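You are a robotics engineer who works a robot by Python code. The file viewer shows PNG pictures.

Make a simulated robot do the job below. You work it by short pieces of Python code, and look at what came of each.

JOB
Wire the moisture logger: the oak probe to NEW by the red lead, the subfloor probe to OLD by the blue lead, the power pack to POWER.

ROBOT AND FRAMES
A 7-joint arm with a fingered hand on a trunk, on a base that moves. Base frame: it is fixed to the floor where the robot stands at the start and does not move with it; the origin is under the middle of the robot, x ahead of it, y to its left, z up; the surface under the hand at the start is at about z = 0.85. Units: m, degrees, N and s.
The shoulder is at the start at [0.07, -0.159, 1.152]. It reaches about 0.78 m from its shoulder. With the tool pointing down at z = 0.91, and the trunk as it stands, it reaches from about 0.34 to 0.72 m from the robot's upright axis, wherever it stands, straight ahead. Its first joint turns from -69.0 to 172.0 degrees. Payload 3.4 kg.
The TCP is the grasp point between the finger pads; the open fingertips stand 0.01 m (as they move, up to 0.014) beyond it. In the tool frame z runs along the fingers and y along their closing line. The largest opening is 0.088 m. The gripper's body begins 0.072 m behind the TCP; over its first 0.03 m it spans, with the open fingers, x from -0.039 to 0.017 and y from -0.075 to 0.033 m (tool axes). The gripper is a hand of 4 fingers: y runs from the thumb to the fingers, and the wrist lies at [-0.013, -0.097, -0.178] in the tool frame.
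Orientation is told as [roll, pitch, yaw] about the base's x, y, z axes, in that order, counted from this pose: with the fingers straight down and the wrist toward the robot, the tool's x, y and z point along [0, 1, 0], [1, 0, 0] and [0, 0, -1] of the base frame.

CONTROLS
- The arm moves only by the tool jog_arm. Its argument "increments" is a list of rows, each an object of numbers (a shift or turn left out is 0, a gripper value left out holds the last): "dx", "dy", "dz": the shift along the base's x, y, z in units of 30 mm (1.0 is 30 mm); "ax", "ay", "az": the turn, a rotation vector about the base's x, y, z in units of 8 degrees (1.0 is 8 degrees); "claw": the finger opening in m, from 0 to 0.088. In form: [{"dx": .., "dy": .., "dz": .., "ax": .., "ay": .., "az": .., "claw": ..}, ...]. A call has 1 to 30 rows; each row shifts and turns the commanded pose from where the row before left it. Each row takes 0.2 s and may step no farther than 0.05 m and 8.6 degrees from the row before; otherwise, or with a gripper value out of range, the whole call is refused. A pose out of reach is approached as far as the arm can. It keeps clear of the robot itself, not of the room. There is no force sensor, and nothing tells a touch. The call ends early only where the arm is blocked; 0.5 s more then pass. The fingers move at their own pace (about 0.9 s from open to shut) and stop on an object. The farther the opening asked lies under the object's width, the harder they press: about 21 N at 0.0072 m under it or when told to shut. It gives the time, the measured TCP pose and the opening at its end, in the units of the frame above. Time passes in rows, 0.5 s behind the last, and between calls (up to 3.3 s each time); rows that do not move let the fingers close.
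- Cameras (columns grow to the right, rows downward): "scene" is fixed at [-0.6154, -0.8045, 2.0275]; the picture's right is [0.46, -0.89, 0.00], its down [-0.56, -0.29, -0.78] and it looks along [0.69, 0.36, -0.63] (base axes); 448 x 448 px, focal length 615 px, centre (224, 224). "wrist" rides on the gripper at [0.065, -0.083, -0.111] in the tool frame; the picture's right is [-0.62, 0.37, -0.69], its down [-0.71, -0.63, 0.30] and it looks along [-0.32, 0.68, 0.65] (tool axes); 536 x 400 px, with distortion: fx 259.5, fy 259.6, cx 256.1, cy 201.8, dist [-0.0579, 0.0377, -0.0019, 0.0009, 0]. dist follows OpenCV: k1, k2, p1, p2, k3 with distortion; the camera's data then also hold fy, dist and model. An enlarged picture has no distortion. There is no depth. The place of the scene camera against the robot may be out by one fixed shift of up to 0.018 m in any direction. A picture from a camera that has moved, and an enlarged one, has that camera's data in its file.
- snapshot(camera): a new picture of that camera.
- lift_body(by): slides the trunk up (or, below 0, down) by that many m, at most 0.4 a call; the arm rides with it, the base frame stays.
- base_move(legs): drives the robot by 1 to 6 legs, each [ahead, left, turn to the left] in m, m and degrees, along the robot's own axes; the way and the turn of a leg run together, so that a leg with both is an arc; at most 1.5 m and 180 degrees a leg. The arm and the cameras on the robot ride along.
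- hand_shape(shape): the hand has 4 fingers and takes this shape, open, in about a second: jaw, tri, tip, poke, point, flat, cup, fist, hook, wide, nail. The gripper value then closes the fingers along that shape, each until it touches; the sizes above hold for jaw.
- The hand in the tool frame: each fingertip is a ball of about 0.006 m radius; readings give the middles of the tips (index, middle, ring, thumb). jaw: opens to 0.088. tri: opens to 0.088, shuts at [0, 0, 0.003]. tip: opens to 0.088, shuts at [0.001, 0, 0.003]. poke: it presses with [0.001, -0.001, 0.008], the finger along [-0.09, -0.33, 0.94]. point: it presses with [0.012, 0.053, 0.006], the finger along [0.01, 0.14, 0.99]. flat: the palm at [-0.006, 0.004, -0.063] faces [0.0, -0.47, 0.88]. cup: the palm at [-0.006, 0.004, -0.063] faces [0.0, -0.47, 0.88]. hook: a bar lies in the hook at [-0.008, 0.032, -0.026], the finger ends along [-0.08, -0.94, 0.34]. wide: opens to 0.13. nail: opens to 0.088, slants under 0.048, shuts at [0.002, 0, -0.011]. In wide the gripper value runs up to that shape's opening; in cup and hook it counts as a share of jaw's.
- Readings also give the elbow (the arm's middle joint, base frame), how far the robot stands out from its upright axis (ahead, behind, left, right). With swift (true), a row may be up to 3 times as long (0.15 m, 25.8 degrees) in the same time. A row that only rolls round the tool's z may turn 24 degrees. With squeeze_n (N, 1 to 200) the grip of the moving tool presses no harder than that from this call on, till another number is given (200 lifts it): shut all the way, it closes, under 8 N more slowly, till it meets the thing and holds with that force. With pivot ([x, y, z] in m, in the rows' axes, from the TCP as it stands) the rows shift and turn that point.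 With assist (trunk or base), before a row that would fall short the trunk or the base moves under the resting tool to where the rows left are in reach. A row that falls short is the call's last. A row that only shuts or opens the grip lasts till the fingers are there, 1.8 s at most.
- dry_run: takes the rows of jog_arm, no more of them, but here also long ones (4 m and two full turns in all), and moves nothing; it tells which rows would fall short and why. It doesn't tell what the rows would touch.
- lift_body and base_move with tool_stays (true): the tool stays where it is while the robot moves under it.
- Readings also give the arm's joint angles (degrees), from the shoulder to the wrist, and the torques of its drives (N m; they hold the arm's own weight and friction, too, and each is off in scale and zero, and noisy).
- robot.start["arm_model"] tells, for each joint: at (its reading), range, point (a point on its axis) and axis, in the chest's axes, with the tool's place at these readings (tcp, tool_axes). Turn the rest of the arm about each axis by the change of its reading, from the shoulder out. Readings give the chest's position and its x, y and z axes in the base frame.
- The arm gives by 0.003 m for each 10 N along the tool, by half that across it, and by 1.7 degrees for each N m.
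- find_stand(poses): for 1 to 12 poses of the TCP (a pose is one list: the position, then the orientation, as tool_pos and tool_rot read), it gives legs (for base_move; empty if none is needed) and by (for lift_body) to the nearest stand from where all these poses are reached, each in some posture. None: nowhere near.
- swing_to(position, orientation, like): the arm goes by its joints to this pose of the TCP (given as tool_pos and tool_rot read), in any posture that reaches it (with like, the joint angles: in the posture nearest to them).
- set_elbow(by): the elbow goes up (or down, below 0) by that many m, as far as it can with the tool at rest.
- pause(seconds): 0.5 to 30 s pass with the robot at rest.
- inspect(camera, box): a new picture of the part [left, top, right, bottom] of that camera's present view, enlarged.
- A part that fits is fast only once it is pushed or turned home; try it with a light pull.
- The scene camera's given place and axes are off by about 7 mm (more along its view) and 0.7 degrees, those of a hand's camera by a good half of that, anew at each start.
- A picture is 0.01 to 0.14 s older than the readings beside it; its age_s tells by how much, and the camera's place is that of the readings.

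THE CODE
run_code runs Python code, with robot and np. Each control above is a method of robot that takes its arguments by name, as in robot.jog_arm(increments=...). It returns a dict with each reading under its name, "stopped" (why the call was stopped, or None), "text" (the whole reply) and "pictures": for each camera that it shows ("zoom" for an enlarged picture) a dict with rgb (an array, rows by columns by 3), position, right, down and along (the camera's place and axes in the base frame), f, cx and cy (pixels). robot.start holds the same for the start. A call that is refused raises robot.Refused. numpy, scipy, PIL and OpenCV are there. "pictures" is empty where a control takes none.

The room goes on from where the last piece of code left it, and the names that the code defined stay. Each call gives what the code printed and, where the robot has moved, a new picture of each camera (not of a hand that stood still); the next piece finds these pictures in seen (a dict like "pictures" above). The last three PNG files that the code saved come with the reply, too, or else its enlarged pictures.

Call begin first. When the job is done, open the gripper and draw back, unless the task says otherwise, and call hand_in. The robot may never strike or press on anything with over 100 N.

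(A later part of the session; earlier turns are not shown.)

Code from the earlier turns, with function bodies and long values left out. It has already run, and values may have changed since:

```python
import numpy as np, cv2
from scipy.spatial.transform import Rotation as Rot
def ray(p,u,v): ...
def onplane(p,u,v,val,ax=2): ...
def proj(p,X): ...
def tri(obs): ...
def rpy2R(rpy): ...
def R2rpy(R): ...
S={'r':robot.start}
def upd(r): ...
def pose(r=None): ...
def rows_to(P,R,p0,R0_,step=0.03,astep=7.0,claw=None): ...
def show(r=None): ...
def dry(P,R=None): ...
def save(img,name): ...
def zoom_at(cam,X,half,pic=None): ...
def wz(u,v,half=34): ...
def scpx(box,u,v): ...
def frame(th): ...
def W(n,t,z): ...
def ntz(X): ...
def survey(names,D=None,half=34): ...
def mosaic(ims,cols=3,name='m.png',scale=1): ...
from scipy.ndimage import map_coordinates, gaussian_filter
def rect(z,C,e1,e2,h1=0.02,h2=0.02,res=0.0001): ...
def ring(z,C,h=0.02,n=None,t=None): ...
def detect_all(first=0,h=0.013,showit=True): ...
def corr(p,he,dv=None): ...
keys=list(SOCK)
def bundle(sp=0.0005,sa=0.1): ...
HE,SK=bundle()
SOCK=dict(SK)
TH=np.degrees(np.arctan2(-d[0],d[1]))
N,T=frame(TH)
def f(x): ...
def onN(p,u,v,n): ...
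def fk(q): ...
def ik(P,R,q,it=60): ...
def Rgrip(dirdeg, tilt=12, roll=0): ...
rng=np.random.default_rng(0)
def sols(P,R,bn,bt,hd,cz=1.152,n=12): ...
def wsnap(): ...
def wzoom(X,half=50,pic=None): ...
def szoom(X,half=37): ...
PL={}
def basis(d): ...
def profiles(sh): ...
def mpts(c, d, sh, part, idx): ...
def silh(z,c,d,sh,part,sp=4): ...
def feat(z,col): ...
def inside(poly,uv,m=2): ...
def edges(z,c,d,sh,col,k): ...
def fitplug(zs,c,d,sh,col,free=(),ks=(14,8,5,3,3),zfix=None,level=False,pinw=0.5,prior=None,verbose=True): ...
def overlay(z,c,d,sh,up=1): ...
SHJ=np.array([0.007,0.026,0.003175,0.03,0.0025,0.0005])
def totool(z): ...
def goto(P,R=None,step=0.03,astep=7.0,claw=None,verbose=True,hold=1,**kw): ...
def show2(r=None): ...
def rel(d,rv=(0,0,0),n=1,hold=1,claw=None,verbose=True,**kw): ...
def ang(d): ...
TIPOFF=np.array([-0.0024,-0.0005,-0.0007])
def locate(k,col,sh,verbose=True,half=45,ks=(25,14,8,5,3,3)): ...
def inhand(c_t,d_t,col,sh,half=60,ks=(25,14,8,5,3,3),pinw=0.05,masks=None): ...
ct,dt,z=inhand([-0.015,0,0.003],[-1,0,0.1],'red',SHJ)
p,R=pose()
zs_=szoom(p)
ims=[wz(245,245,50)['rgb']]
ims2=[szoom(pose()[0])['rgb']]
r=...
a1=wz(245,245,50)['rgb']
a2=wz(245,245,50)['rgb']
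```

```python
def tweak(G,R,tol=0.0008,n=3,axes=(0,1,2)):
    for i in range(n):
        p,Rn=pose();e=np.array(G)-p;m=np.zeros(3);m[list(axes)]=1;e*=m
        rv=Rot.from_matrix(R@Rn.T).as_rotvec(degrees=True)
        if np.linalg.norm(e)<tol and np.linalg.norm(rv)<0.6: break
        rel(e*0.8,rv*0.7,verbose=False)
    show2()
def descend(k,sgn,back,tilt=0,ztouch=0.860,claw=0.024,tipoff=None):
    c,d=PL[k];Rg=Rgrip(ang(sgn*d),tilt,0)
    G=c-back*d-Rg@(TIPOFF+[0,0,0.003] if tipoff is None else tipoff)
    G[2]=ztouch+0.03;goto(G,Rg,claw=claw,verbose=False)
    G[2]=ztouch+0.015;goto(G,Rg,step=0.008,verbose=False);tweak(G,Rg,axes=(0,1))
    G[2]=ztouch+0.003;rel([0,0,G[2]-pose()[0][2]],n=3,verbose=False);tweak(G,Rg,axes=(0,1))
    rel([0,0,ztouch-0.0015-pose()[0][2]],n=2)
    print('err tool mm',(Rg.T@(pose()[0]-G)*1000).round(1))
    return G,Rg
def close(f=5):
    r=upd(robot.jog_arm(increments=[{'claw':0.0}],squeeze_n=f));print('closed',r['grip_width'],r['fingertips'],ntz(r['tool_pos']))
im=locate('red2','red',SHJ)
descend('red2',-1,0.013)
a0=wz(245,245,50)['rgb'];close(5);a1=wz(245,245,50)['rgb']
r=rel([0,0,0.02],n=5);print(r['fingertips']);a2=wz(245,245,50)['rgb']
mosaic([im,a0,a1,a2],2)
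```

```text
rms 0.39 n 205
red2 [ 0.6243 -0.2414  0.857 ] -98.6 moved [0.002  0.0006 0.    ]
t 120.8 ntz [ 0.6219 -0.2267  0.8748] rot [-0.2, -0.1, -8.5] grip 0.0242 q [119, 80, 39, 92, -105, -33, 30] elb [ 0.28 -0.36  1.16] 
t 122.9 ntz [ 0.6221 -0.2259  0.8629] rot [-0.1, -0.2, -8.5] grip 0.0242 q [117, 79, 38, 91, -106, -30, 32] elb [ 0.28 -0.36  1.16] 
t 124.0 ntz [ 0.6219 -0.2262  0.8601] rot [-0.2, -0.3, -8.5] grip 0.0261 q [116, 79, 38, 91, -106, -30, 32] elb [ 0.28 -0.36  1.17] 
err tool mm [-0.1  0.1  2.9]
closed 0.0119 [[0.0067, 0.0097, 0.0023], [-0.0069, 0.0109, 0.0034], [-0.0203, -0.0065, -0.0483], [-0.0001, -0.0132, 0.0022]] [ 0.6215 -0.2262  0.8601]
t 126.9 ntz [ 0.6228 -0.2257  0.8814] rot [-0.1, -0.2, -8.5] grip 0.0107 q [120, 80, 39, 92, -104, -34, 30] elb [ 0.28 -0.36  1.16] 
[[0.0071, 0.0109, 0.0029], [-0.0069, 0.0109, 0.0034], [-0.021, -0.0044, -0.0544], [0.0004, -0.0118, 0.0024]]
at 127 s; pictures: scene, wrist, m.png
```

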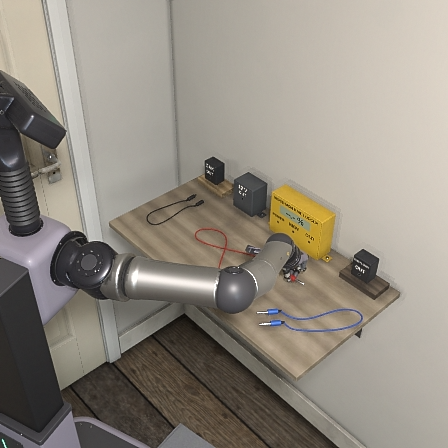

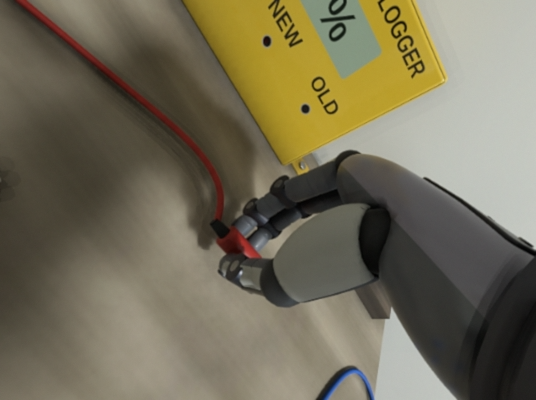

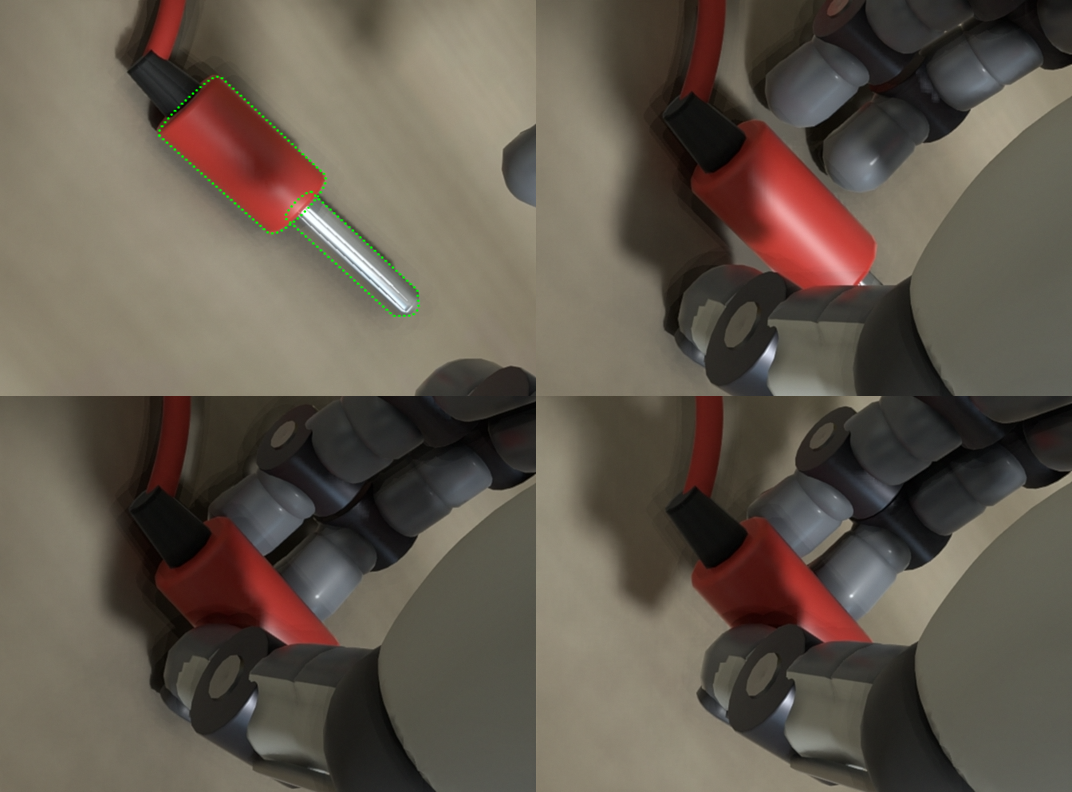

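```python
goto(W(0.615,-0.215,0.882),rpy2R([0,0,60]),step=0.02,astep=5)
goto(W(0.615,-0.215,0.866),rpy2R([0,0,60]),step=0.006)
rel([0,0,0.8600-pose()[0][2]],n=3)
p,R=pose();PL['red2']=(p+R@np.array([-0.0155,-0.001,0.003]),-R[:,0])
rel([0,0,0],claw=0.026,hold=4)
rel([0,0,0.05],n=5)
goto(W(0.50,-0.30,1.02),rpy2R([0,0,-20]))
z=robot.inspect(camera='scene',box=[130,160,330,360])
```

```text
t 130.2 ntz [ 0.6153 -0.2155  0.8796] rot [0.3, -0.3, 59.7] grip 0.0099 q [97, 66, 56, 56, -31, -64, -90] elb [ 0.33 -0.31  1.15] 
t 131.3 ntz [ 0.6145 -0.2141  0.8655] rot [0.1, -0.1, 60.3] grip 0.01 q [95, 65, 56, 55, -30, -63, -92] elb [ 0.33 -0.31  1.15] 
t 132.3 ntz [ 0.614  -0.2146  0.8607] rot [0.0, -0.1, 60.2] grip 0.01 q [94, 65, 56, 55, -29, -63, -93] elb [ 0.33 -0.31  1.14] 
t 134.3 ntz [ 0.6143 -0.2146  0.8608] rot [0.0, 0.0, 60.2] grip 0.0251 q [94, 65, 56, 55, -29, -63, -93] elb [ 0.33 -0.31  1.15] 
t 136.1 ntz [ 0.6134 -0.2151  0.9124] rot [0.0, 0.0, 60.2] grip 0.0251 q [102, 68, 58, 59, -36, -67, -86] elb [ 0.32 -0.32  1.16] 
t 138.9 ntz [ 0.4987 -0.3001  1.0215] rot [-0.1, -0.1, -19.9] grip 0.0251 q [122, 114, 77, 119, -109, -77, 24] elb [ 0.14 -0.4   1.1 ]
at 139 s; pictures: scene, wrist, 264_zoom.png
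```

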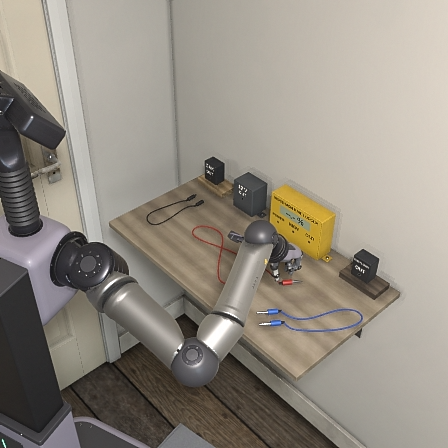

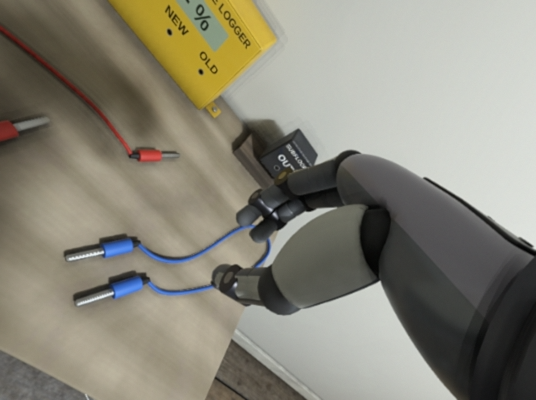

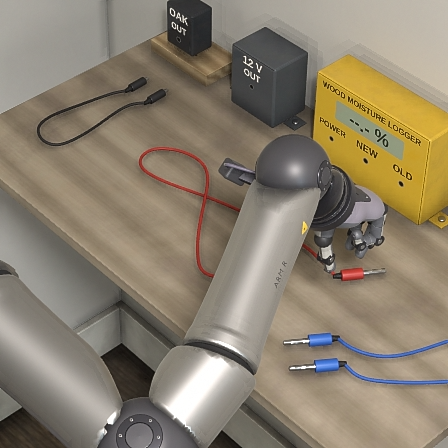

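```python
def basepose(r=None):
    x,y,h=(r or S['r'])['robot x, y, heading'];p=ntz([x,y,0]);return p[0],p[1],h-TH
def legs_for(path):
    bn,bt,h=basepose();L=[]
    for n_,t_,h2 in path:
        dn,dt=n_-bn,t_-bt;a=np.radians(h)
        L.append([float(dn*np.cos(a)+dt*np.sin(a)),float(-dn*np.sin(a)+dt*np.cos(a)),float(h2-h)]);bn,bt,h=n_,t_,h2
    return L
goto(W(0.48,-0.25,1.06),rpy2R([0,0,-30]))
h=basepose()[2];L=legs_for([(-0.04,0.0,h),(-0.04,0.17,h),(-0.04,0.17,45)]);print(L)
r=upd(robot.base_move(legs=L));show2();print(basepose(),r['stands out'],r['text'][:200])
```

```text
t 140.4 ntz [ 0.4803 -0.2485  1.0574] rot [-0.2, 0.2, -29.9] grip 0.0251 q [123, 108, 81, 128, -112, -90, 46] elb [ 0.17 -0.4   1.12] 
[[-0.03604289243665783, 0.010228216770964641, 0.0], [0.05749492127659973, 0.1599822928557958, 0.0], [0.0, 0.0, 25.23242382368304]]
t 143.7 ntz [0.5031 0.1405 1.0564] rot [-0.3, 0.2, -5.1] grip 0.0251 q [123, 108, 81, 128, -112, -90, 46] elb [ 0.28 -0.13  1.12] 
(np.float64(-0.04022036569235512), np.float64(0.1666155220367335), np.float64(44.46757617631696)) [0.412, 0.241, 0.264, 0.497] time: 143.7
tool_pos: [0.521, -0.0379, 1.0564]
tool_rot: [-0.3, 0.2, -5.1]
grip_width: 0.0251
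shape: tri
fingertips: [[0.0073, 0.0189, 0.0023], [-0.008, 0.0194, 0.0029], [-0.021, -0.0061, -0.0473], [-
at 144 s; pictures: scene, wrist
```

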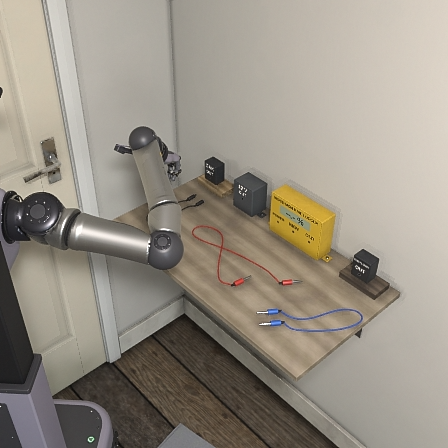

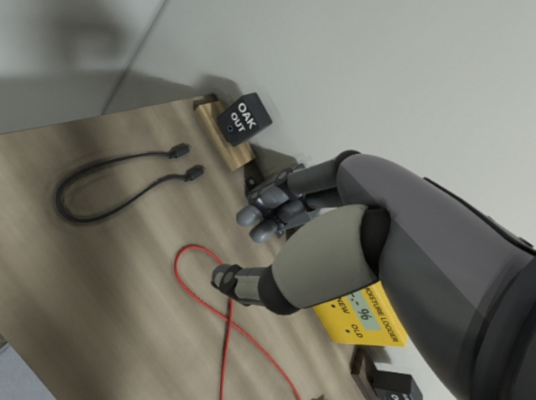

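```python
L=legs_for([(0.02,0.178,basepose()[2])]);print(L)
r=upd(robot.base_move(legs=L));show2();print(basepose(),r['stands out'])
goto(W(0.42,0.05,1.08),rpy2R([0,45,0]))
z=robot.inspect(camera='wrist',box=[0,30,300,254])
```

```text
[[0.050950971861190866, -0.034060200366662824, 0.0]]
t 145.0 ntz [0.5644 0.1516 1.0561] rot [-0.3, 0.3, -5.0] grip 0.0251 q [123, 108, 81, 128, -112, -90, 46] elb [ 0.34 -0.12  1.12] 
(np.float64(0.0235005839511509), np.float64(0.180908547487273), np.float64(44.167576176316956)) [0.413, 0.26, 0.255, 0.497]
t 147.0 ntz [0.4165 0.0511 1.0824] rot [0.4, 44.9, 0.4] grip 0.0251 q [96, 117, 108, 125, -73, -116, 37] elb [ 0.29 -0.15  1.17]
at 147 s; pictures: scene, wrist, 271_zoom.png
```

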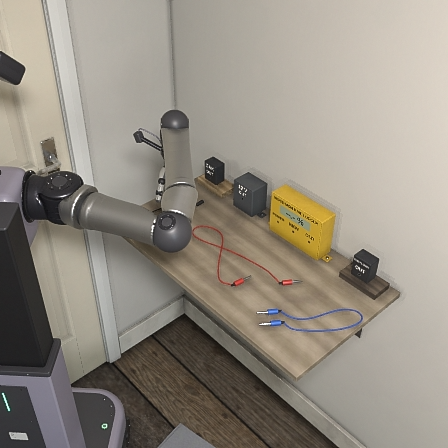

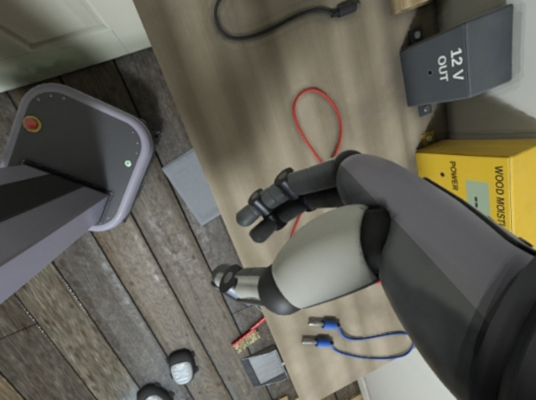

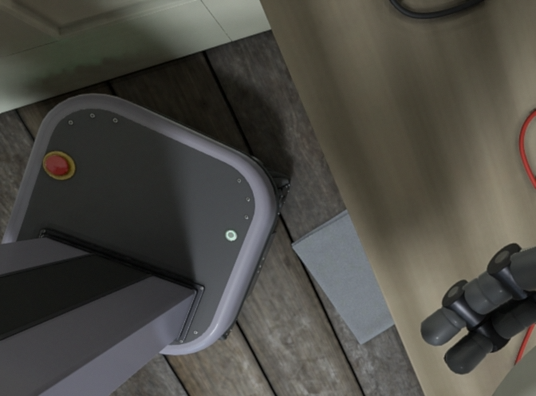

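```python
def sockobs(k,half=34,h=0.008,pic=None):
    pic=pic or wsnap()
    if (SOCK[k]-pic['position'])@pic['along']<0.03: return None
    u,v=proj(pic,SOCK[k])[0]
    if not(8<u<528 and 8<v<392): return None
    z=corr(wz(u,v,half),HE);P,s,r0,im=ring(z,SOCK[k],h)
    if s<0.88: return None
    z['uv']=proj(z,P)[0];z['score']=s
    o,d=ray(z,*z['uv']);e=P-SOCK[k];ep=e-d*(e@d)
    print('  ',k,'plane err',(ntz(e)*1000).round(1),'perp',(ntz(ep)*1000).round(1),'r',r0,round(s,2));return z
SO={k:[] for k in keys};BV=[]
cen=(PL['blk1'][0]+PL['blk2'][0])/2
for P_,rpy in [(W(0.64,0.15,0.93),[0,0,-15]),(W(0.63,0.18,0.92),[0,0,-60]),(W(0.63,0.2,0.91),[0,0,-105])]:
    goto(P_,rpy2R(rpy));pic=wsnap()
    BV.append({k:wzoom(PL[k][0]-0.008*PL[k][1],38,pic) for k in ['blk1','blk2']})
    for k in keys:
        z=sockobs(k,pic=pic)
        if z: SO[k].append(z)
mosaic([V[k]['rgb'] for k in ['blk1','blk2'] for V in BV])
```

```text
t 149.5 ntz [0.6416 0.1513 0.9296] rot [-0.1, 0.3, -15.3] grip 0.0251 q [88, 98, 80, 112, -128, -60, 67] elb [ 0.37 -0.1   1.17] 
   oak plane err [ 0.  -0.7  0.5] perp [ 0.3 -0.6  0.2] r 36.0 0.96
   power plane err [ 0.  -0.4  0.2] perp [-0.1 -0.2  0.3] r 31.0 0.94
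   new plane err [ 0.  -0.1  0.2] perp [-0.  -0.1  0.2] r 36.0 0.93
   old plane err [-0.  -0.2  0.1] perp [-0.1 -0.1  0.1] r 36.0 0.92
t 151.3 ntz [0.6306 0.1786 0.9193] rot [0.1, -0.3, -60.1] grip 0.0251 q [89, 80, 77, 106, -128, -92, 115] elb [ 0.43 -0.03  1.16] 
   oak plane err [0.  0.7 1. ] perp [0.6 0.6 0.4] r 36.0 0.95
   v12 plane err [-0.  -0.   0.7] perp [ 0.2 -0.2  0.5] r 31.0 0.94
t 153.4 ntz [0.6293 0.2009 0.9091] rot [-0.2, 0.1, -104.8] grip 0.0251 q [88, 62, 78, 82, -108, -108, 148] elb [0.46 0.05 1.16] 
   v12 plane err [-0.   1.4  0.5] perp [ 0.4  0.2 -0.2] r 32.0 0.9
at 153 s; pictures: scene, wrist, m.png
```

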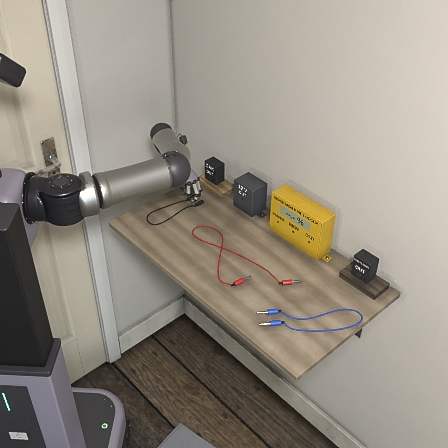

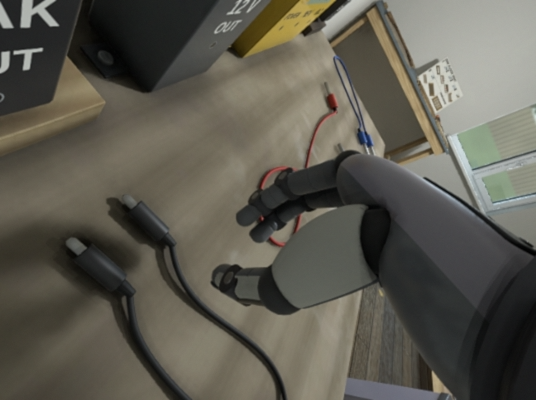

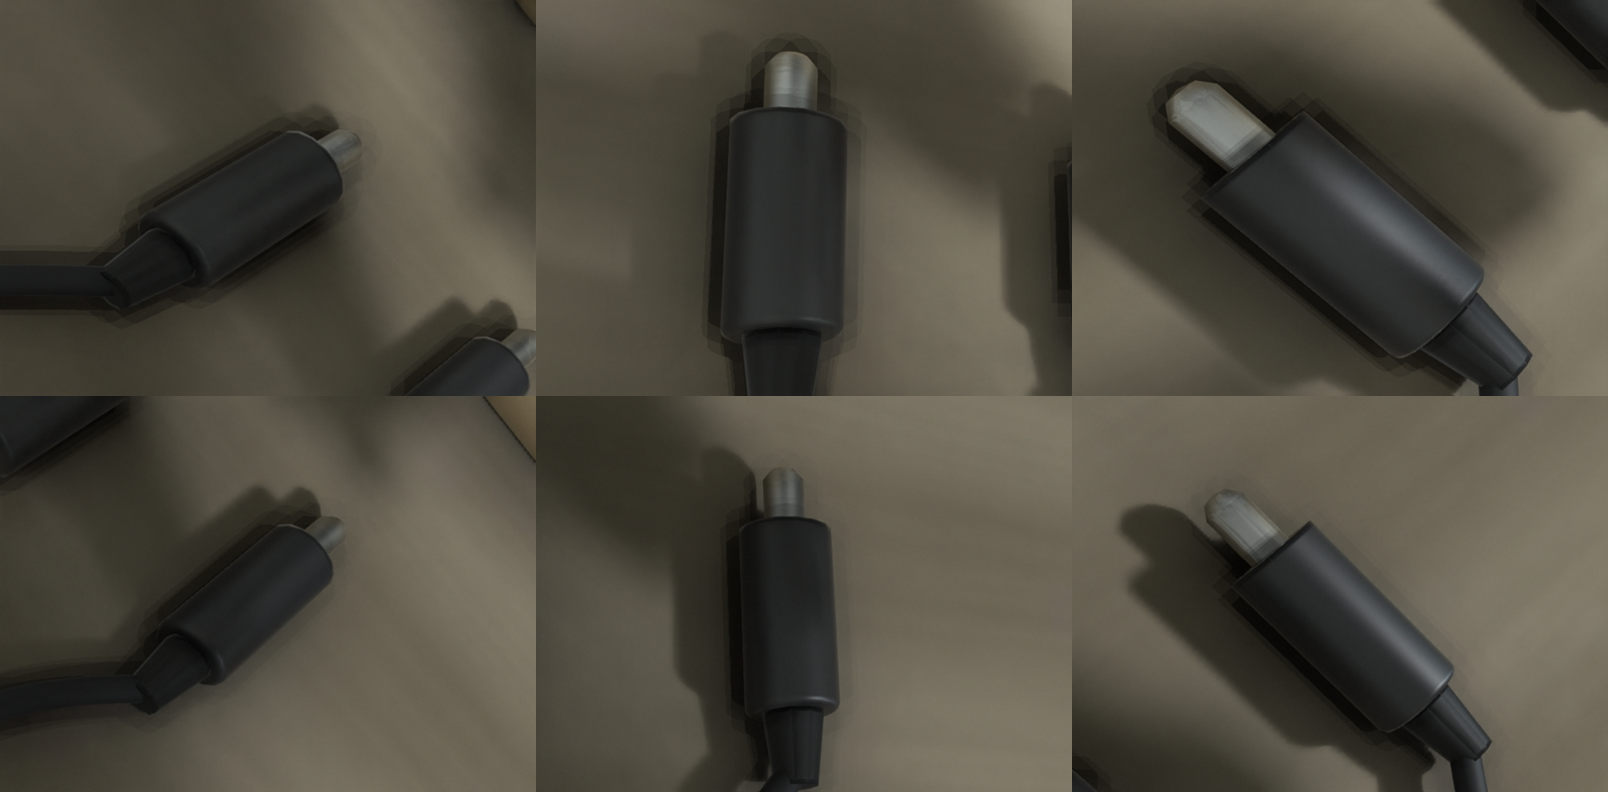

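```python
SHB=np.array([0.006,0.026,0.00275,0.0095,0.002,0.0005])
ims=[]
for k in ['blk1','blk2']:
    zs=[V[k] for V in BV]
    c,d,sh=fitplug(zs[1:],PL[k][0]-[0,0,0.002],PL[k][1],SHB,'blk',free=[0,1,3],ks=(20,14,8,5,3,3),pinw=0.5);PL[k]=(c,d)
    print(k,ntz(c),ang(d),np.degrees(np.arcsin(d[2])),sh*1000)
    ims+=[overlay(z,c,d,sh) for z in zs]
mosaic(ims)
r=upd(robot.set_elbow(by=0.07));show2()
```

```text
rms 0.72 n 318
blk1 [0.6804 0.2448 0.8605] -15.766001781473006 14.344986024772128 [ 6.6742 24.9211  2.75    8.4366  2.      0.5   ]
rms 0.63 n 291
blk2 [0.6828 0.2057 0.858 ] -13.572947314093538 7.022914553518523 [ 5.8588 25.8423  2.75    8.5272  2.      0.5   ]
t 154.5 ntz [0.6295 0.2014 0.9091] rot [-0.3, 0.0, -105.0] grip 0.0251 q [88, 62, 76, 81, -107, -107, 148] elb [0.46 0.06 1.16]
at 155 s; pictures: scene, wrist, m.png
```

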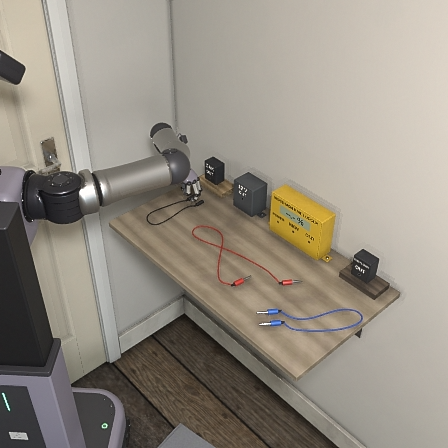

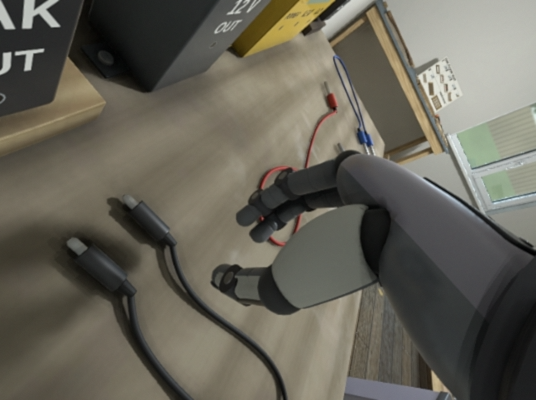

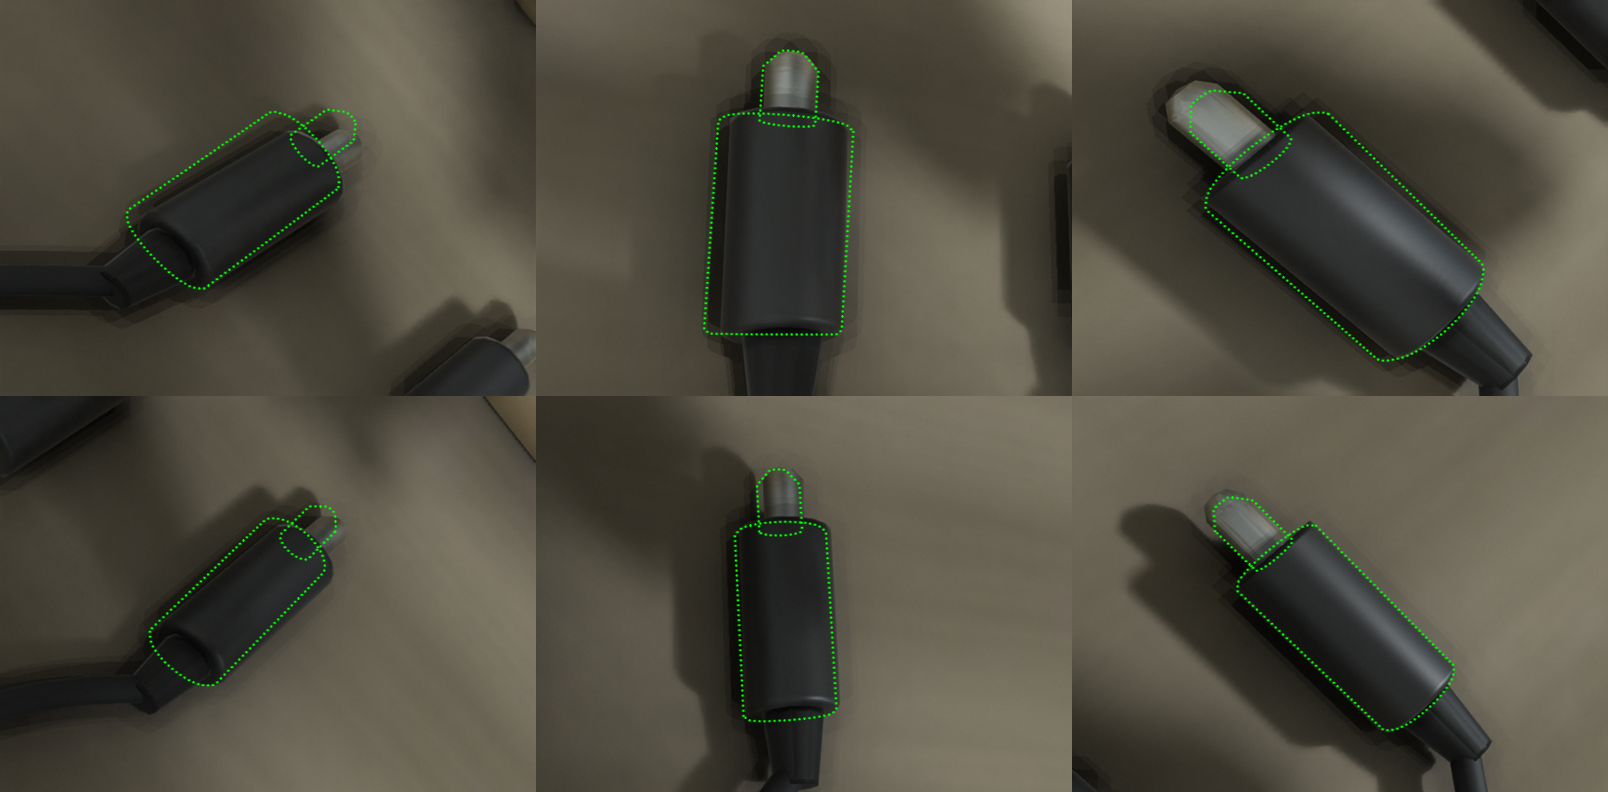

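```python
print(r['text'][-400:])
def feat(z,col):
    key='G'+col
    if key not in z:
        im=z['rgb'].astype(float)+4;s=im.sum(2);sg=0.8
        if col=='red': F=(im[...,0]-im[...,1])/s*4
        elif col=='blu': F=(im[...,2]-im[...,0])/s*3
        elif col=='blk': F=(im[...,2]-(im[...,0]+im[...,1])/2)/s*12;sg=1.2
        else: F=np.log(s)
        z[key]=gaussian_filter(F,sg)
    return z[key]
SHB=np.array([0.0055,0.026,0.00275,0.0095,0.002,0.0005])
ims=[]
for k in ['blk1','blk2']:
    zs=[V[k] for V in BV];c,d=PL[k];c[2]=0.8555;d[2]=0
    for z in zs:
        c2,d2,sh=fitplug([z],c,d,SHB,'blk',free=[0,1,3],ks=(20,14,8,5,3,3),pinw=0.3,zfix=0.8555,level=True)
        print(k,ntz(c2),ang(d2),sh*1000);ims+=[overlay(z,c2,d2,sh)]
    PL[k]=(c2,d2)
mosaic(ims)
def family(P,R):
    r=S['r'];ch=np.array(r['chest position']);CA=np.array(r['chest axes']).T;out=[]
    for i in range(25):
        q,ok=ik(CA.T@(P-ch),CA.T@R,np.array([110,50,40,80,-90,-70,120])+rng.normal(0,30,7))
        if ok: out.append(np.r_[q.round(),ntz(CA@fk(q)[2][3]+ch).round(2)])
    out=np.array(out);return out[np.argsort(out[:,-1])] if len(out) else out
print(family(*pose())[::2])
print(family(SOCK['oak']-N*0.016,Rgrip(TH,10,15))[::2])
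```

```text
88.5, 61.7, 76.3, 81.0, -107.2, -107.0, 148.5]
joint torques: [10.58, 0.33, 4.41, -0.89, -0.25, -0.41, 0.01]
elbow: [0.4506, -0.1016, 1.1616]
trunk travel left (down, up): [-0.79, 0.05]
robot x, y, heading: [0.0834, 0.1623, 24.4]
stands out: [0.586, 0.26, 0.255, 0.458]
chest position: [0.0815, 0.1568, 1.174]
chest axes: [[0.9078, 0.4195, -0.0006], [-0.4195, 0.9078, 0.0017], [0.0013, -0.0013, 1.0]]
rms 0.4 n 144
blk1 [0.6829 0.2434 0.8555] -17.186324124038318 [ 6.0037 26.481   2.75    9.2071  2.      0.5   ]
rms 0.29 n 186
blk1 [0.6826 0.2437 0.8555] -17.41620597677563 [ 5.9066 26.6721  2.75    9.2539  2.      0.5   ]
rms 0.28 n 242
blk1 [0.6814 0.244  0.8555] -17.3422068502694 [ 6.015  26.0078  2.75    9.5105  2.      0.5   ]
rms 0.31 n 135
blk2 [0.6847 0.2039 0.8555] -17.165878530418276 [ 5.8713 26.5922  2.75    9.0734  2.      0.5   ]
rms 0.33 n 163
blk2 [0.6842 0.204  0.8555] -17.40020890337398 [ 5.9213 25.6674  2.75    9.3381  2.      0.5   ]
rms 0.31 n 198
blk2 [0.6831 0.2045 0.8555] -17.480491482109734 [ 5.9389 26.0632  2.75    9.6042  2.      0.5   ]
[[  81.     62.     86.     81.   -111.   -110.    147.      0.46    0.05    1.15]
 [  92.     61.     70.     81.   -105.   -105.    149.      0.46    0.06    1.17]
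 [ 102.     59.     56.     81.    -98.   -100.    150.      0.46    0.07    1.19]
 [ 104.     58.     53.     81.    -97.    -99.    150.      0.46    0.07    1.2 ]
 [ 108.     56.     45.     81.    -93.    -96.    151.      0.46    0.08    1.21]
 [ 109.     55.     44.     81.    -92.    -95.    151.      0.46    0.08    1.21]
 [ 112.     53.     39.     81.    -89.    -92.    151.      0.46    0.08    1.22]
 [ 110.     54.     42.     81.    -91.    -94.    151.      0.46    0.08    1.22]
 [ 113.     53.     37.     81.    -88.    -92.    151.      0.46    0.09    1.23]
 [ 121.     42.     17.     81.    -73.    -80.    149.      0.45    0.12    1.26]
 [ 123.     36.      9.     81.    -66.    -75.    147.      0.44    0.14    1.28]
 [ 123.     35.      8.     81.    -65.    -74.    146.      0.44    0.15    1.28]]
[[  58.     45.    139.     54.   -145.   -104.    132.      0.45    0.11    1.08]
 [  84.     52.     84.     54.   -108.    -89.    143.      0.46    0.1     1.15]
 [  93.     51.     65.     54.    -96.    -84.    144.      0.46    0.11    1.17]
 [ 100.     48.     50.     54.    -86.    -79.    144.      0.46    0.12    1.19]
 [ 104.     44.     37.     54.    -77.    -74.    143.      0.46    0.13    1.2 ]
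 [ 104.     45.     38.     54.    -77.    -75.    143.      0.46    0.13    1.2 ]
 [ 105.     44.     36.     54.    -75.    -74.    143.      0.46    0.13    1.21]
 [ 107.     42.     29.     54.    -70.    -71.    142.      0.46    0.14    1.21]
 [ 109.     38.     20.     54.    -62.    -68.    141.      0.46    0.15    1.22]
 [ 109.     37.     18.     54.    -59.    -67.    140.      0.46    0.15    1.22]
 [ 110.     37.     18.     54.    -59.    -67.    140.      0.46    0.15    1.22]
 [ 109.     39.     22.     54.    -64.    -69.    141.      0.46    0.15    1.22]
 [ 111.     29.      1.     54.    -41.    -61.    135.      0.45    0.18    1.24]]
at 155 s; pictures: m.png
```

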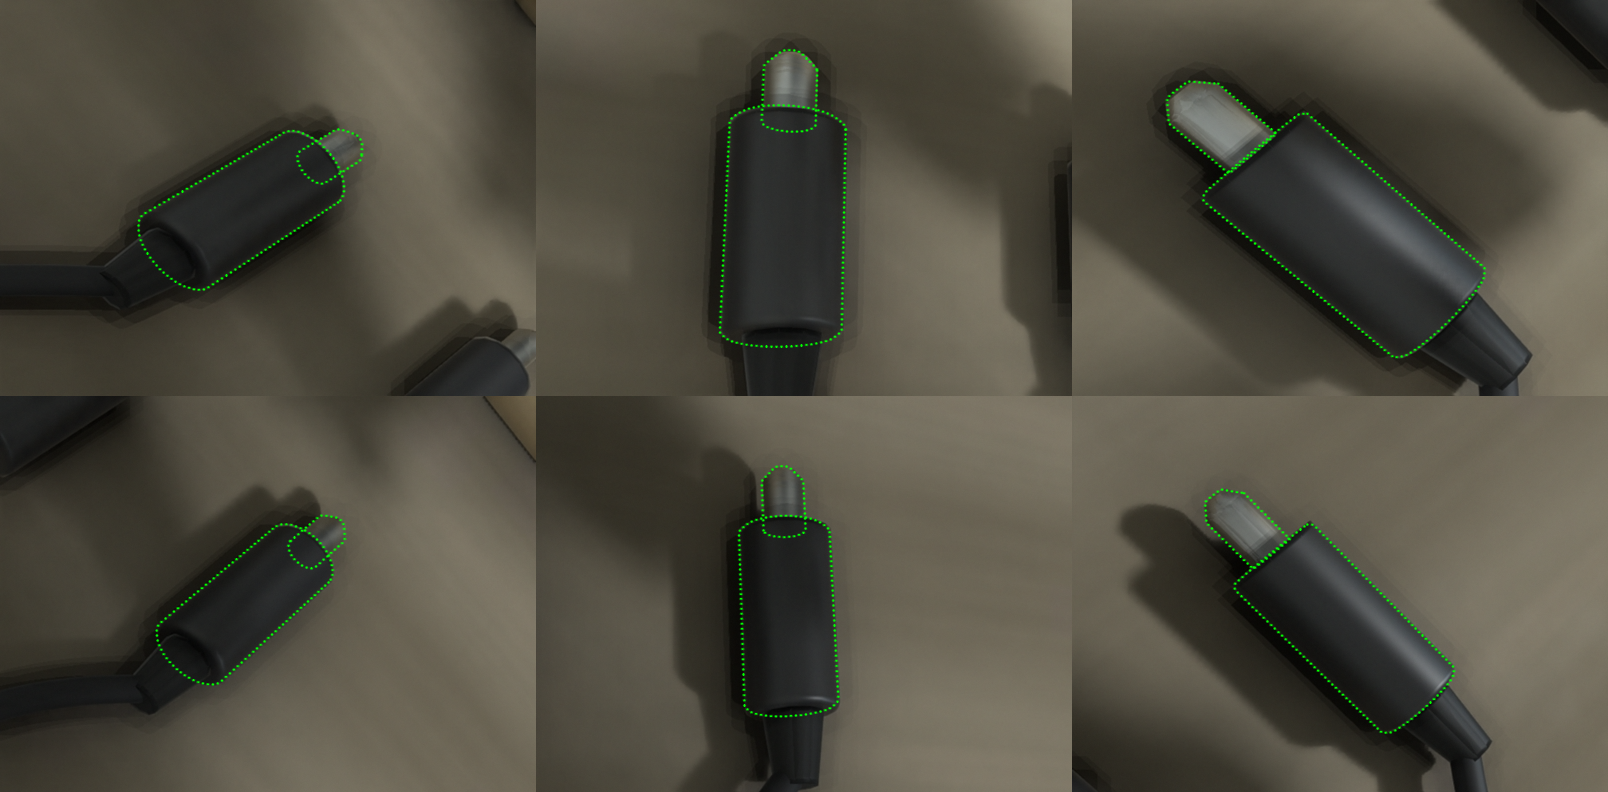

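```python
r=upd(robot.set_elbow(by=0.06));show2();print(r['stopped'])
p,R=pose();pic=wsnap();z=szoom(pic['position']-[0,0,0.03],50)
im=cv2.resize(z['rgb'],None,fx=2,fy=2,interpolation=cv2.INTER_CUBIC)
u,v=proj(z,pic['position'])[0]*2;dist=(pic['position']-z['position'])@z['along']
for rad in (0.002,0.02,0.03): cv2.circle(im,(int(u),int(v)),int(2*rad*z['f']/dist),(0,255,0),1)
for ax_,col in zip(R.T,[(255,0,0),(0,255,0),(0,0,255)]):
    b_=proj(z,pic['position']+0.03*ax_)[0]*2;cv2.line(im,(int(u),int(v)),tuple(b_.astype(int)),col,1)
save(im,'o.png')
```

```text
t 155.6 ntz [0.6295 0.2013 0.9091] rot [-0.3, 0.0, -105.0] grip 0.0251 q [88, 62, 76, 81, -107, -107, 148] elb [0.46 0.06 1.17] 
None
at 156 s; pictures: scene, wrist, o.png
```

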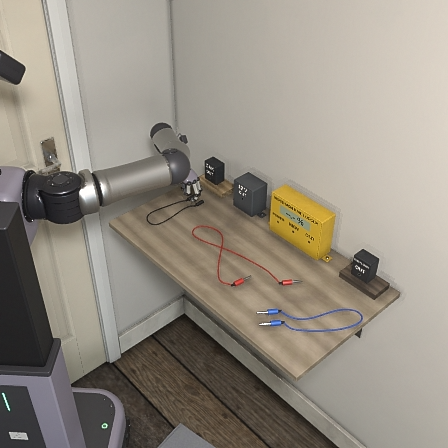

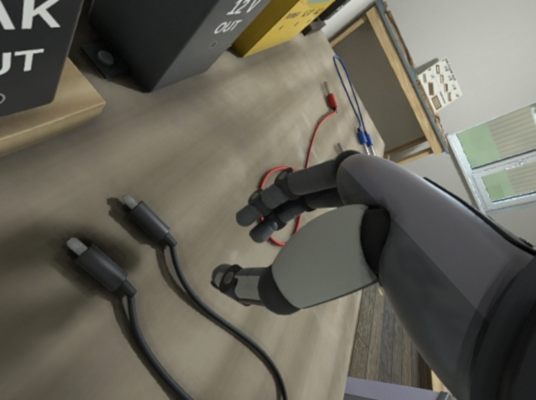

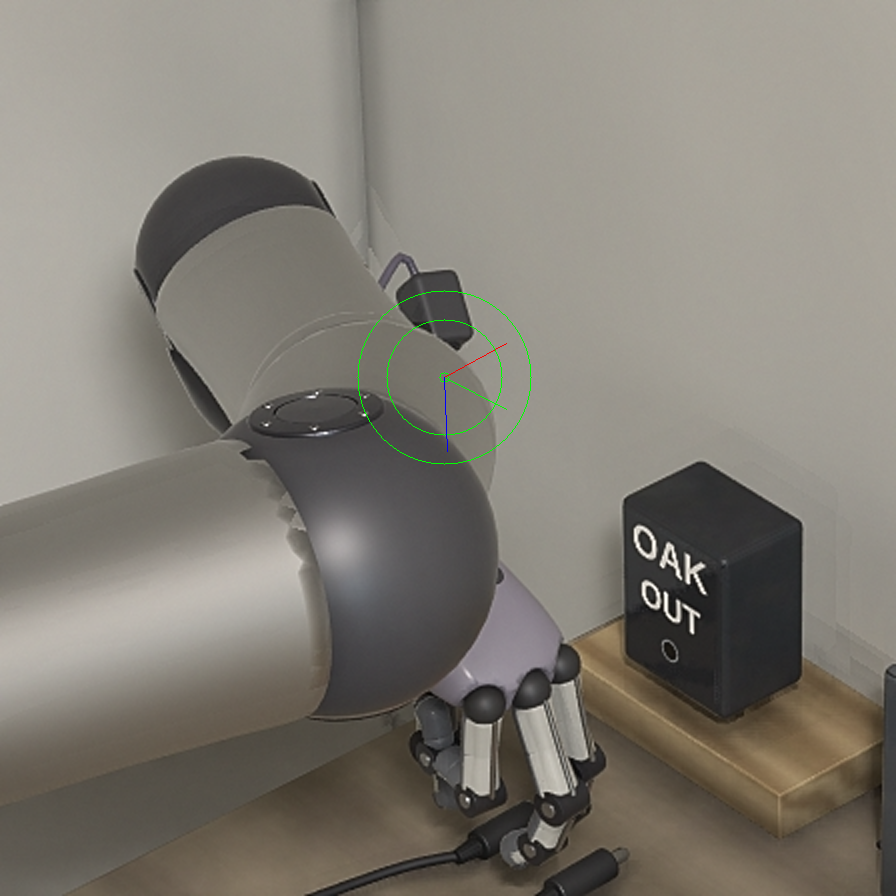

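```python
SHB=np.array([0.006,0.026,0.00275,0.0095,0.002,0.0005])
im=locate('blk2','blk',SHB,half=38);im_=locate('blk1','blk',SHB,half=38)
descend('blk2',1,0.013,claw=0.022)
a0=wz(245,245,50)['rgb'];close(4);a1=wz(245,245,50)['rgb']
r=rel([0,0,0.012],n=4);print(r['fingertips']);a2=wz(245,245,50)['rgb']
mosaic([im,a0,a1,a2],2)
```

```text
rms 0.38 n 197
blk2 [0.6835 0.2049 0.856 ] -17.4 moved [0.0004 0.0004 0.0005]
rms 0.26 n 242
blk1 [0.6818 0.2443 0.856 ] -17.3 moved [0.0003 0.0003 0.0005]
t 160.2 ntz [0.6746 0.2036 0.878 ] rot [0.1, 0.0, -107.3] grip 0.0235 q [85, 54, 77, 62, -108, -102, 142] elb [0.46 0.09 1.14] 
t 161.3 ntz [0.6728 0.2046 0.8609] rot [0.0, 0.1, -107.3] grip 0.0235 q [83, 53, 76, 61, -107, -100, 142] elb [0.46 0.1  1.13] 
t 162.1 ntz [0.6734 0.204  0.8596] rot [0.1, 0.1, -107.4] grip 0.0235 q [83, 52, 76, 60, -107, -100, 142] elb [0.46 0.1  1.13] 
err tool mm [ 0.4 -0.   3.4]
closed 0.007 [[0.0076, 0.0089, 0.0023], [-0.0069, 0.0074, 0.0046], [-0.021, -0.0061, -0.0473], [-0.0004, -0.0126, 0.0029]] [0.6734 0.2049 0.8614]
t 164.2 ntz [0.6739 0.2018 0.872 ] rot [0.1, 0.0, -107.6] grip 0.0049 q [85, 53, 76, 62, -107, -101, 142] elb [0.46 0.1  1.14] 
[[0.0076, 0.009, 0.0043], [-0.0062, 0.0081, 0.0019], [-0.021, -0.0049, -0.0515], [0.0009, -0.0117, 0.0031]]
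at 164 s; pictures: scene, wrist, m.png
```

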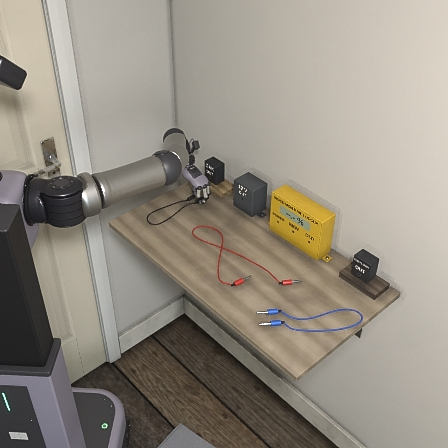

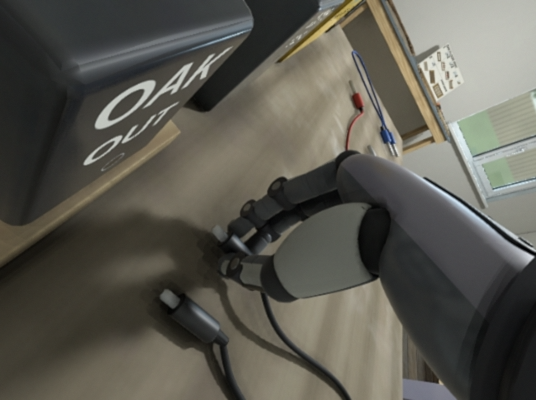

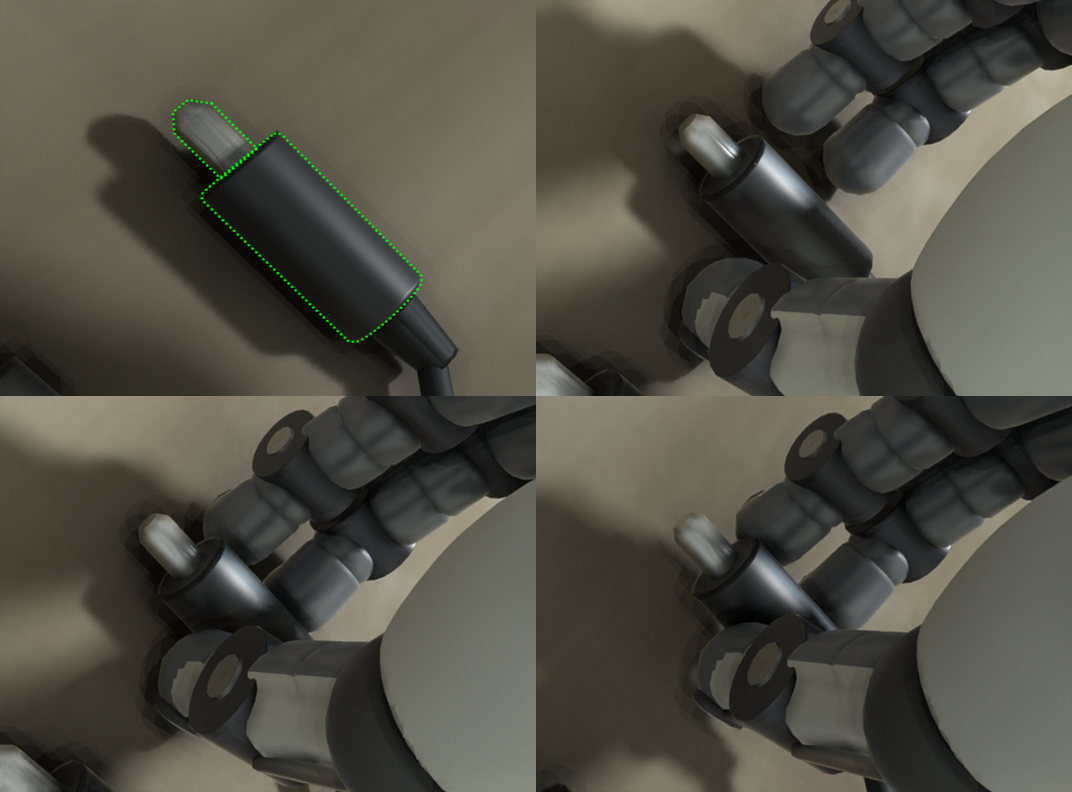

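```python
Rg=pose()[1]
goto(W(0.665,0.20,0.885),Rg,step=0.008)
goto(W(0.665,0.03,0.880),Rg,step=0.015)
a0=wz(245,245,50)['rgb']
rel([0,0,0.8605-pose()[0][2]],n=4)
p,R=pose();PL['blk2']=(p+R@np.array([0.0106,-0.001,0.004]),R[:,0])
rel([0,0,0],claw=0.024,hold=4)
rel([0,0,0.04],n=4)
goto(W(0.64,0.24,0.905),Rg)
im=locate('blk1','blk',SHB,half=38)
mosaic([a0,im],2)
```

```text
t 165.0 ntz [0.6652 0.202  0.8848] rot [0.1, 0.0, -107.6] grip 0.0049 q [86, 56, 78, 67, -108, -104, 143] elb [0.46 0.08 1.14] 
t 167.9 ntz [0.6641 0.0304 0.8809] rot [0.1, 0.1, -107.5] grip 0.0049 q [91, 83, 71, 81, -115, -97, 133] elb [ 0.42 -0.04  1.14] 
t 169.1 ntz [0.6636 0.03   0.8607] rot [0.1, 0.0, -107.6] grip 0.0044 q [89, 81, 70, 79, -114, -94, 134] elb [ 0.42 -0.03  1.14] 
t 171.5 ntz [0.664  0.0295 0.8609] rot [0.1, 0.0, -107.6] grip 0.0238 q [89, 81, 70, 79, -114, -94, 134] elb [ 0.42 -0.03  1.14] 
t 172.8 ntz [0.6635 0.0294 0.8992] rot [0.1, 0.1, -107.5] grip 0.0238 q [94, 84, 72, 82, -116, -100, 131] elb [ 0.42 -0.04  1.15] 
t 174.9 ntz [0.6404 0.2423 0.9037] rot [0.0, -0.1, -107.6] grip 0.0234 q [92, 52, 71, 71, -101, -106, 150] elb [0.46 0.1  1.16] 
rms 0.32 n 187
blk1 [0.6809 0.2517 0.856 ] 2.5 moved [-0.0009  0.0074 -0.    ]
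at 175 s; pictures: scene, wrist, m.png
```

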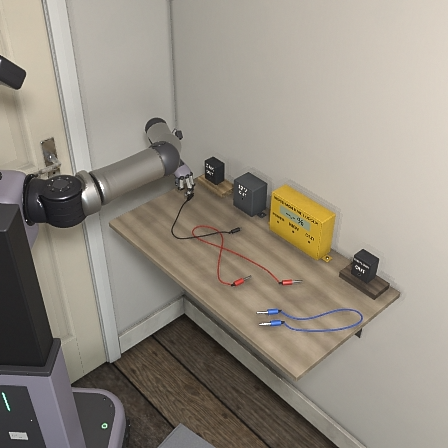

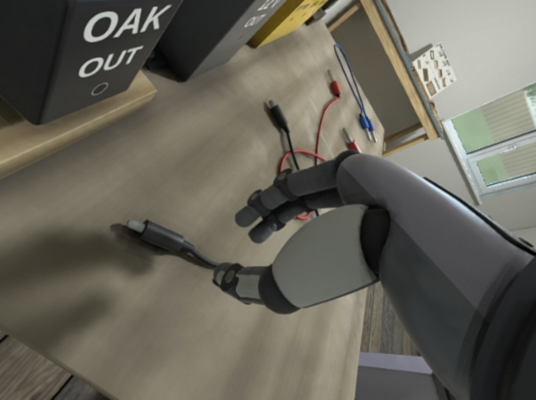

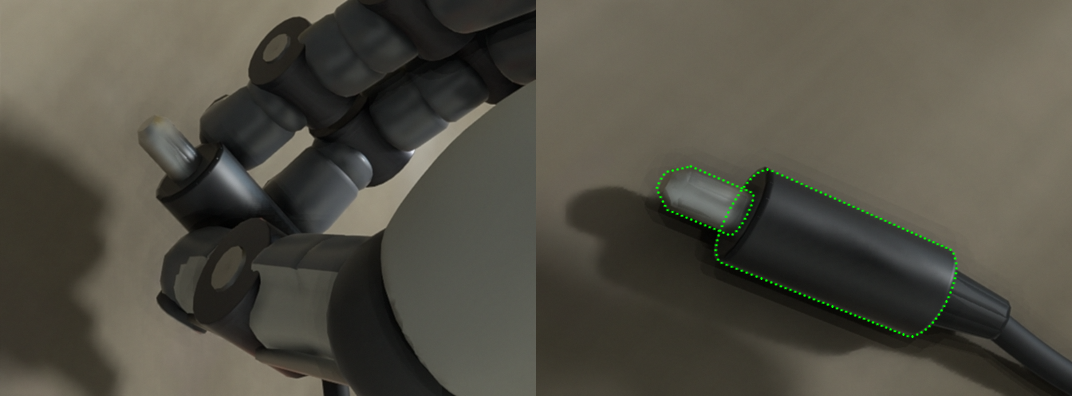

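```python
upd(robot.hand_shape(shape='nail'));r=rel([0,0,0],claw=0.024,hold=4);print(r['fingertips'])
NAILM=np.array([0.0018,-0.0003,-0.0114])+TIPOFF
def ndescend(k,back,tilt=15,claw=0.024,M=None,zc=0.856):
    M=NAILM if M is None else M
    c,d=PL[k];Rg=Rgrip(ang(d),tilt,0)
    X=c-back*d;X[2]=zc;G=X-Rg@M;zt=G[2]
    G[2]=zt+0.03;goto(G,Rg,claw=claw,verbose=False)
    G[2]=zt+0.016;goto(G,Rg,step=0.008,verbose=False);tweak(G,Rg,axes=(0,1))
    G[2]=zt+0.004;rel([0,0,G[2]-pose()[0][2]],n=3,verbose=False);tweak(G,Rg,axes=(0,1))
    G[2]=zt;print('err ntz mm',(ntz(pose()[0]-G)*1000).round(1),'zt',zt)
    return G,Rg
G,Rg=ndescend('blk1',0.015)
z0=pose()[0][2]
for i in range(7):
    r=rel([0,0,-0.001],verbose=False)
    print(round(z0-0.001*(i+1),4),r['tool_pos'][2],r['tool_rot'],r['fingertips'][0],r['fingertips'][3],r['joint torques'])
    if r['tool_pos'][2]-(z0-0.001*(i+1))>0.0015: break
mosaic([wz(255,245,55)['rgb'],szoom(pose()[0])['rgb']],2,scale=1.5)
```

```text
t 178.4 ntz [0.6405 0.2424 0.904 ] rot [0.1, 0.0, -107.6] grip 0.0237 q [92, 52, 71, 71, -101, -106, 150] elb [0.46 0.1  1.16] 
[[0.0017, 0.0177, -0.0106], [-0.0064, -0.0025, -0.0397], [-0.0212, -0.0063, -0.0456], [0.002, -0.0187, -0.0114]]
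t 182.5 ntz [0.6714 0.2457 0.8587] rot [15.1, -0.1, -87.4] grip 0.0237 q [92, 58, 64, 84, -121, -88, 151] elb [0.46 0.07 1.15] 
t 185.6 ntz [0.6718 0.2473 0.8482] rot [15.0, 0.0, -87.3] grip 0.0237 q [91, 57, 63, 83, -120, -86, 152] elb [0.46 0.07 1.15] 
err ntz mm [1.  0.6 3.7] zt 0.8444675889289638
0.8472 0.8485 [15.0, 0.0, -87.3] [0.0017, 0.0177, -0.0106] [0.002, -0.0187, -0.0114] [11.44, -0.52, 3.93, -1.1, -0.37, -0.39, 0.03]
0.8462 0.8474 [15.0, 0.0, -87.3] [0.0017, 0.0177, -0.0106] [0.002, -0.0187, -0.0114] [11.37, -0.32, 4.06, -1.04, -0.51, -0.37, 0.06]
0.8452 0.8476 [15.0, 0.0, -87.3] [0.0017, 0.0177, -0.0106] [0.002, -0.0187, -0.0114] [10.51, -1.37, 4.36, -1.58, -0.38, -0.26, -0.02]
at 188 s; pictures: scene, wrist, m.png
```

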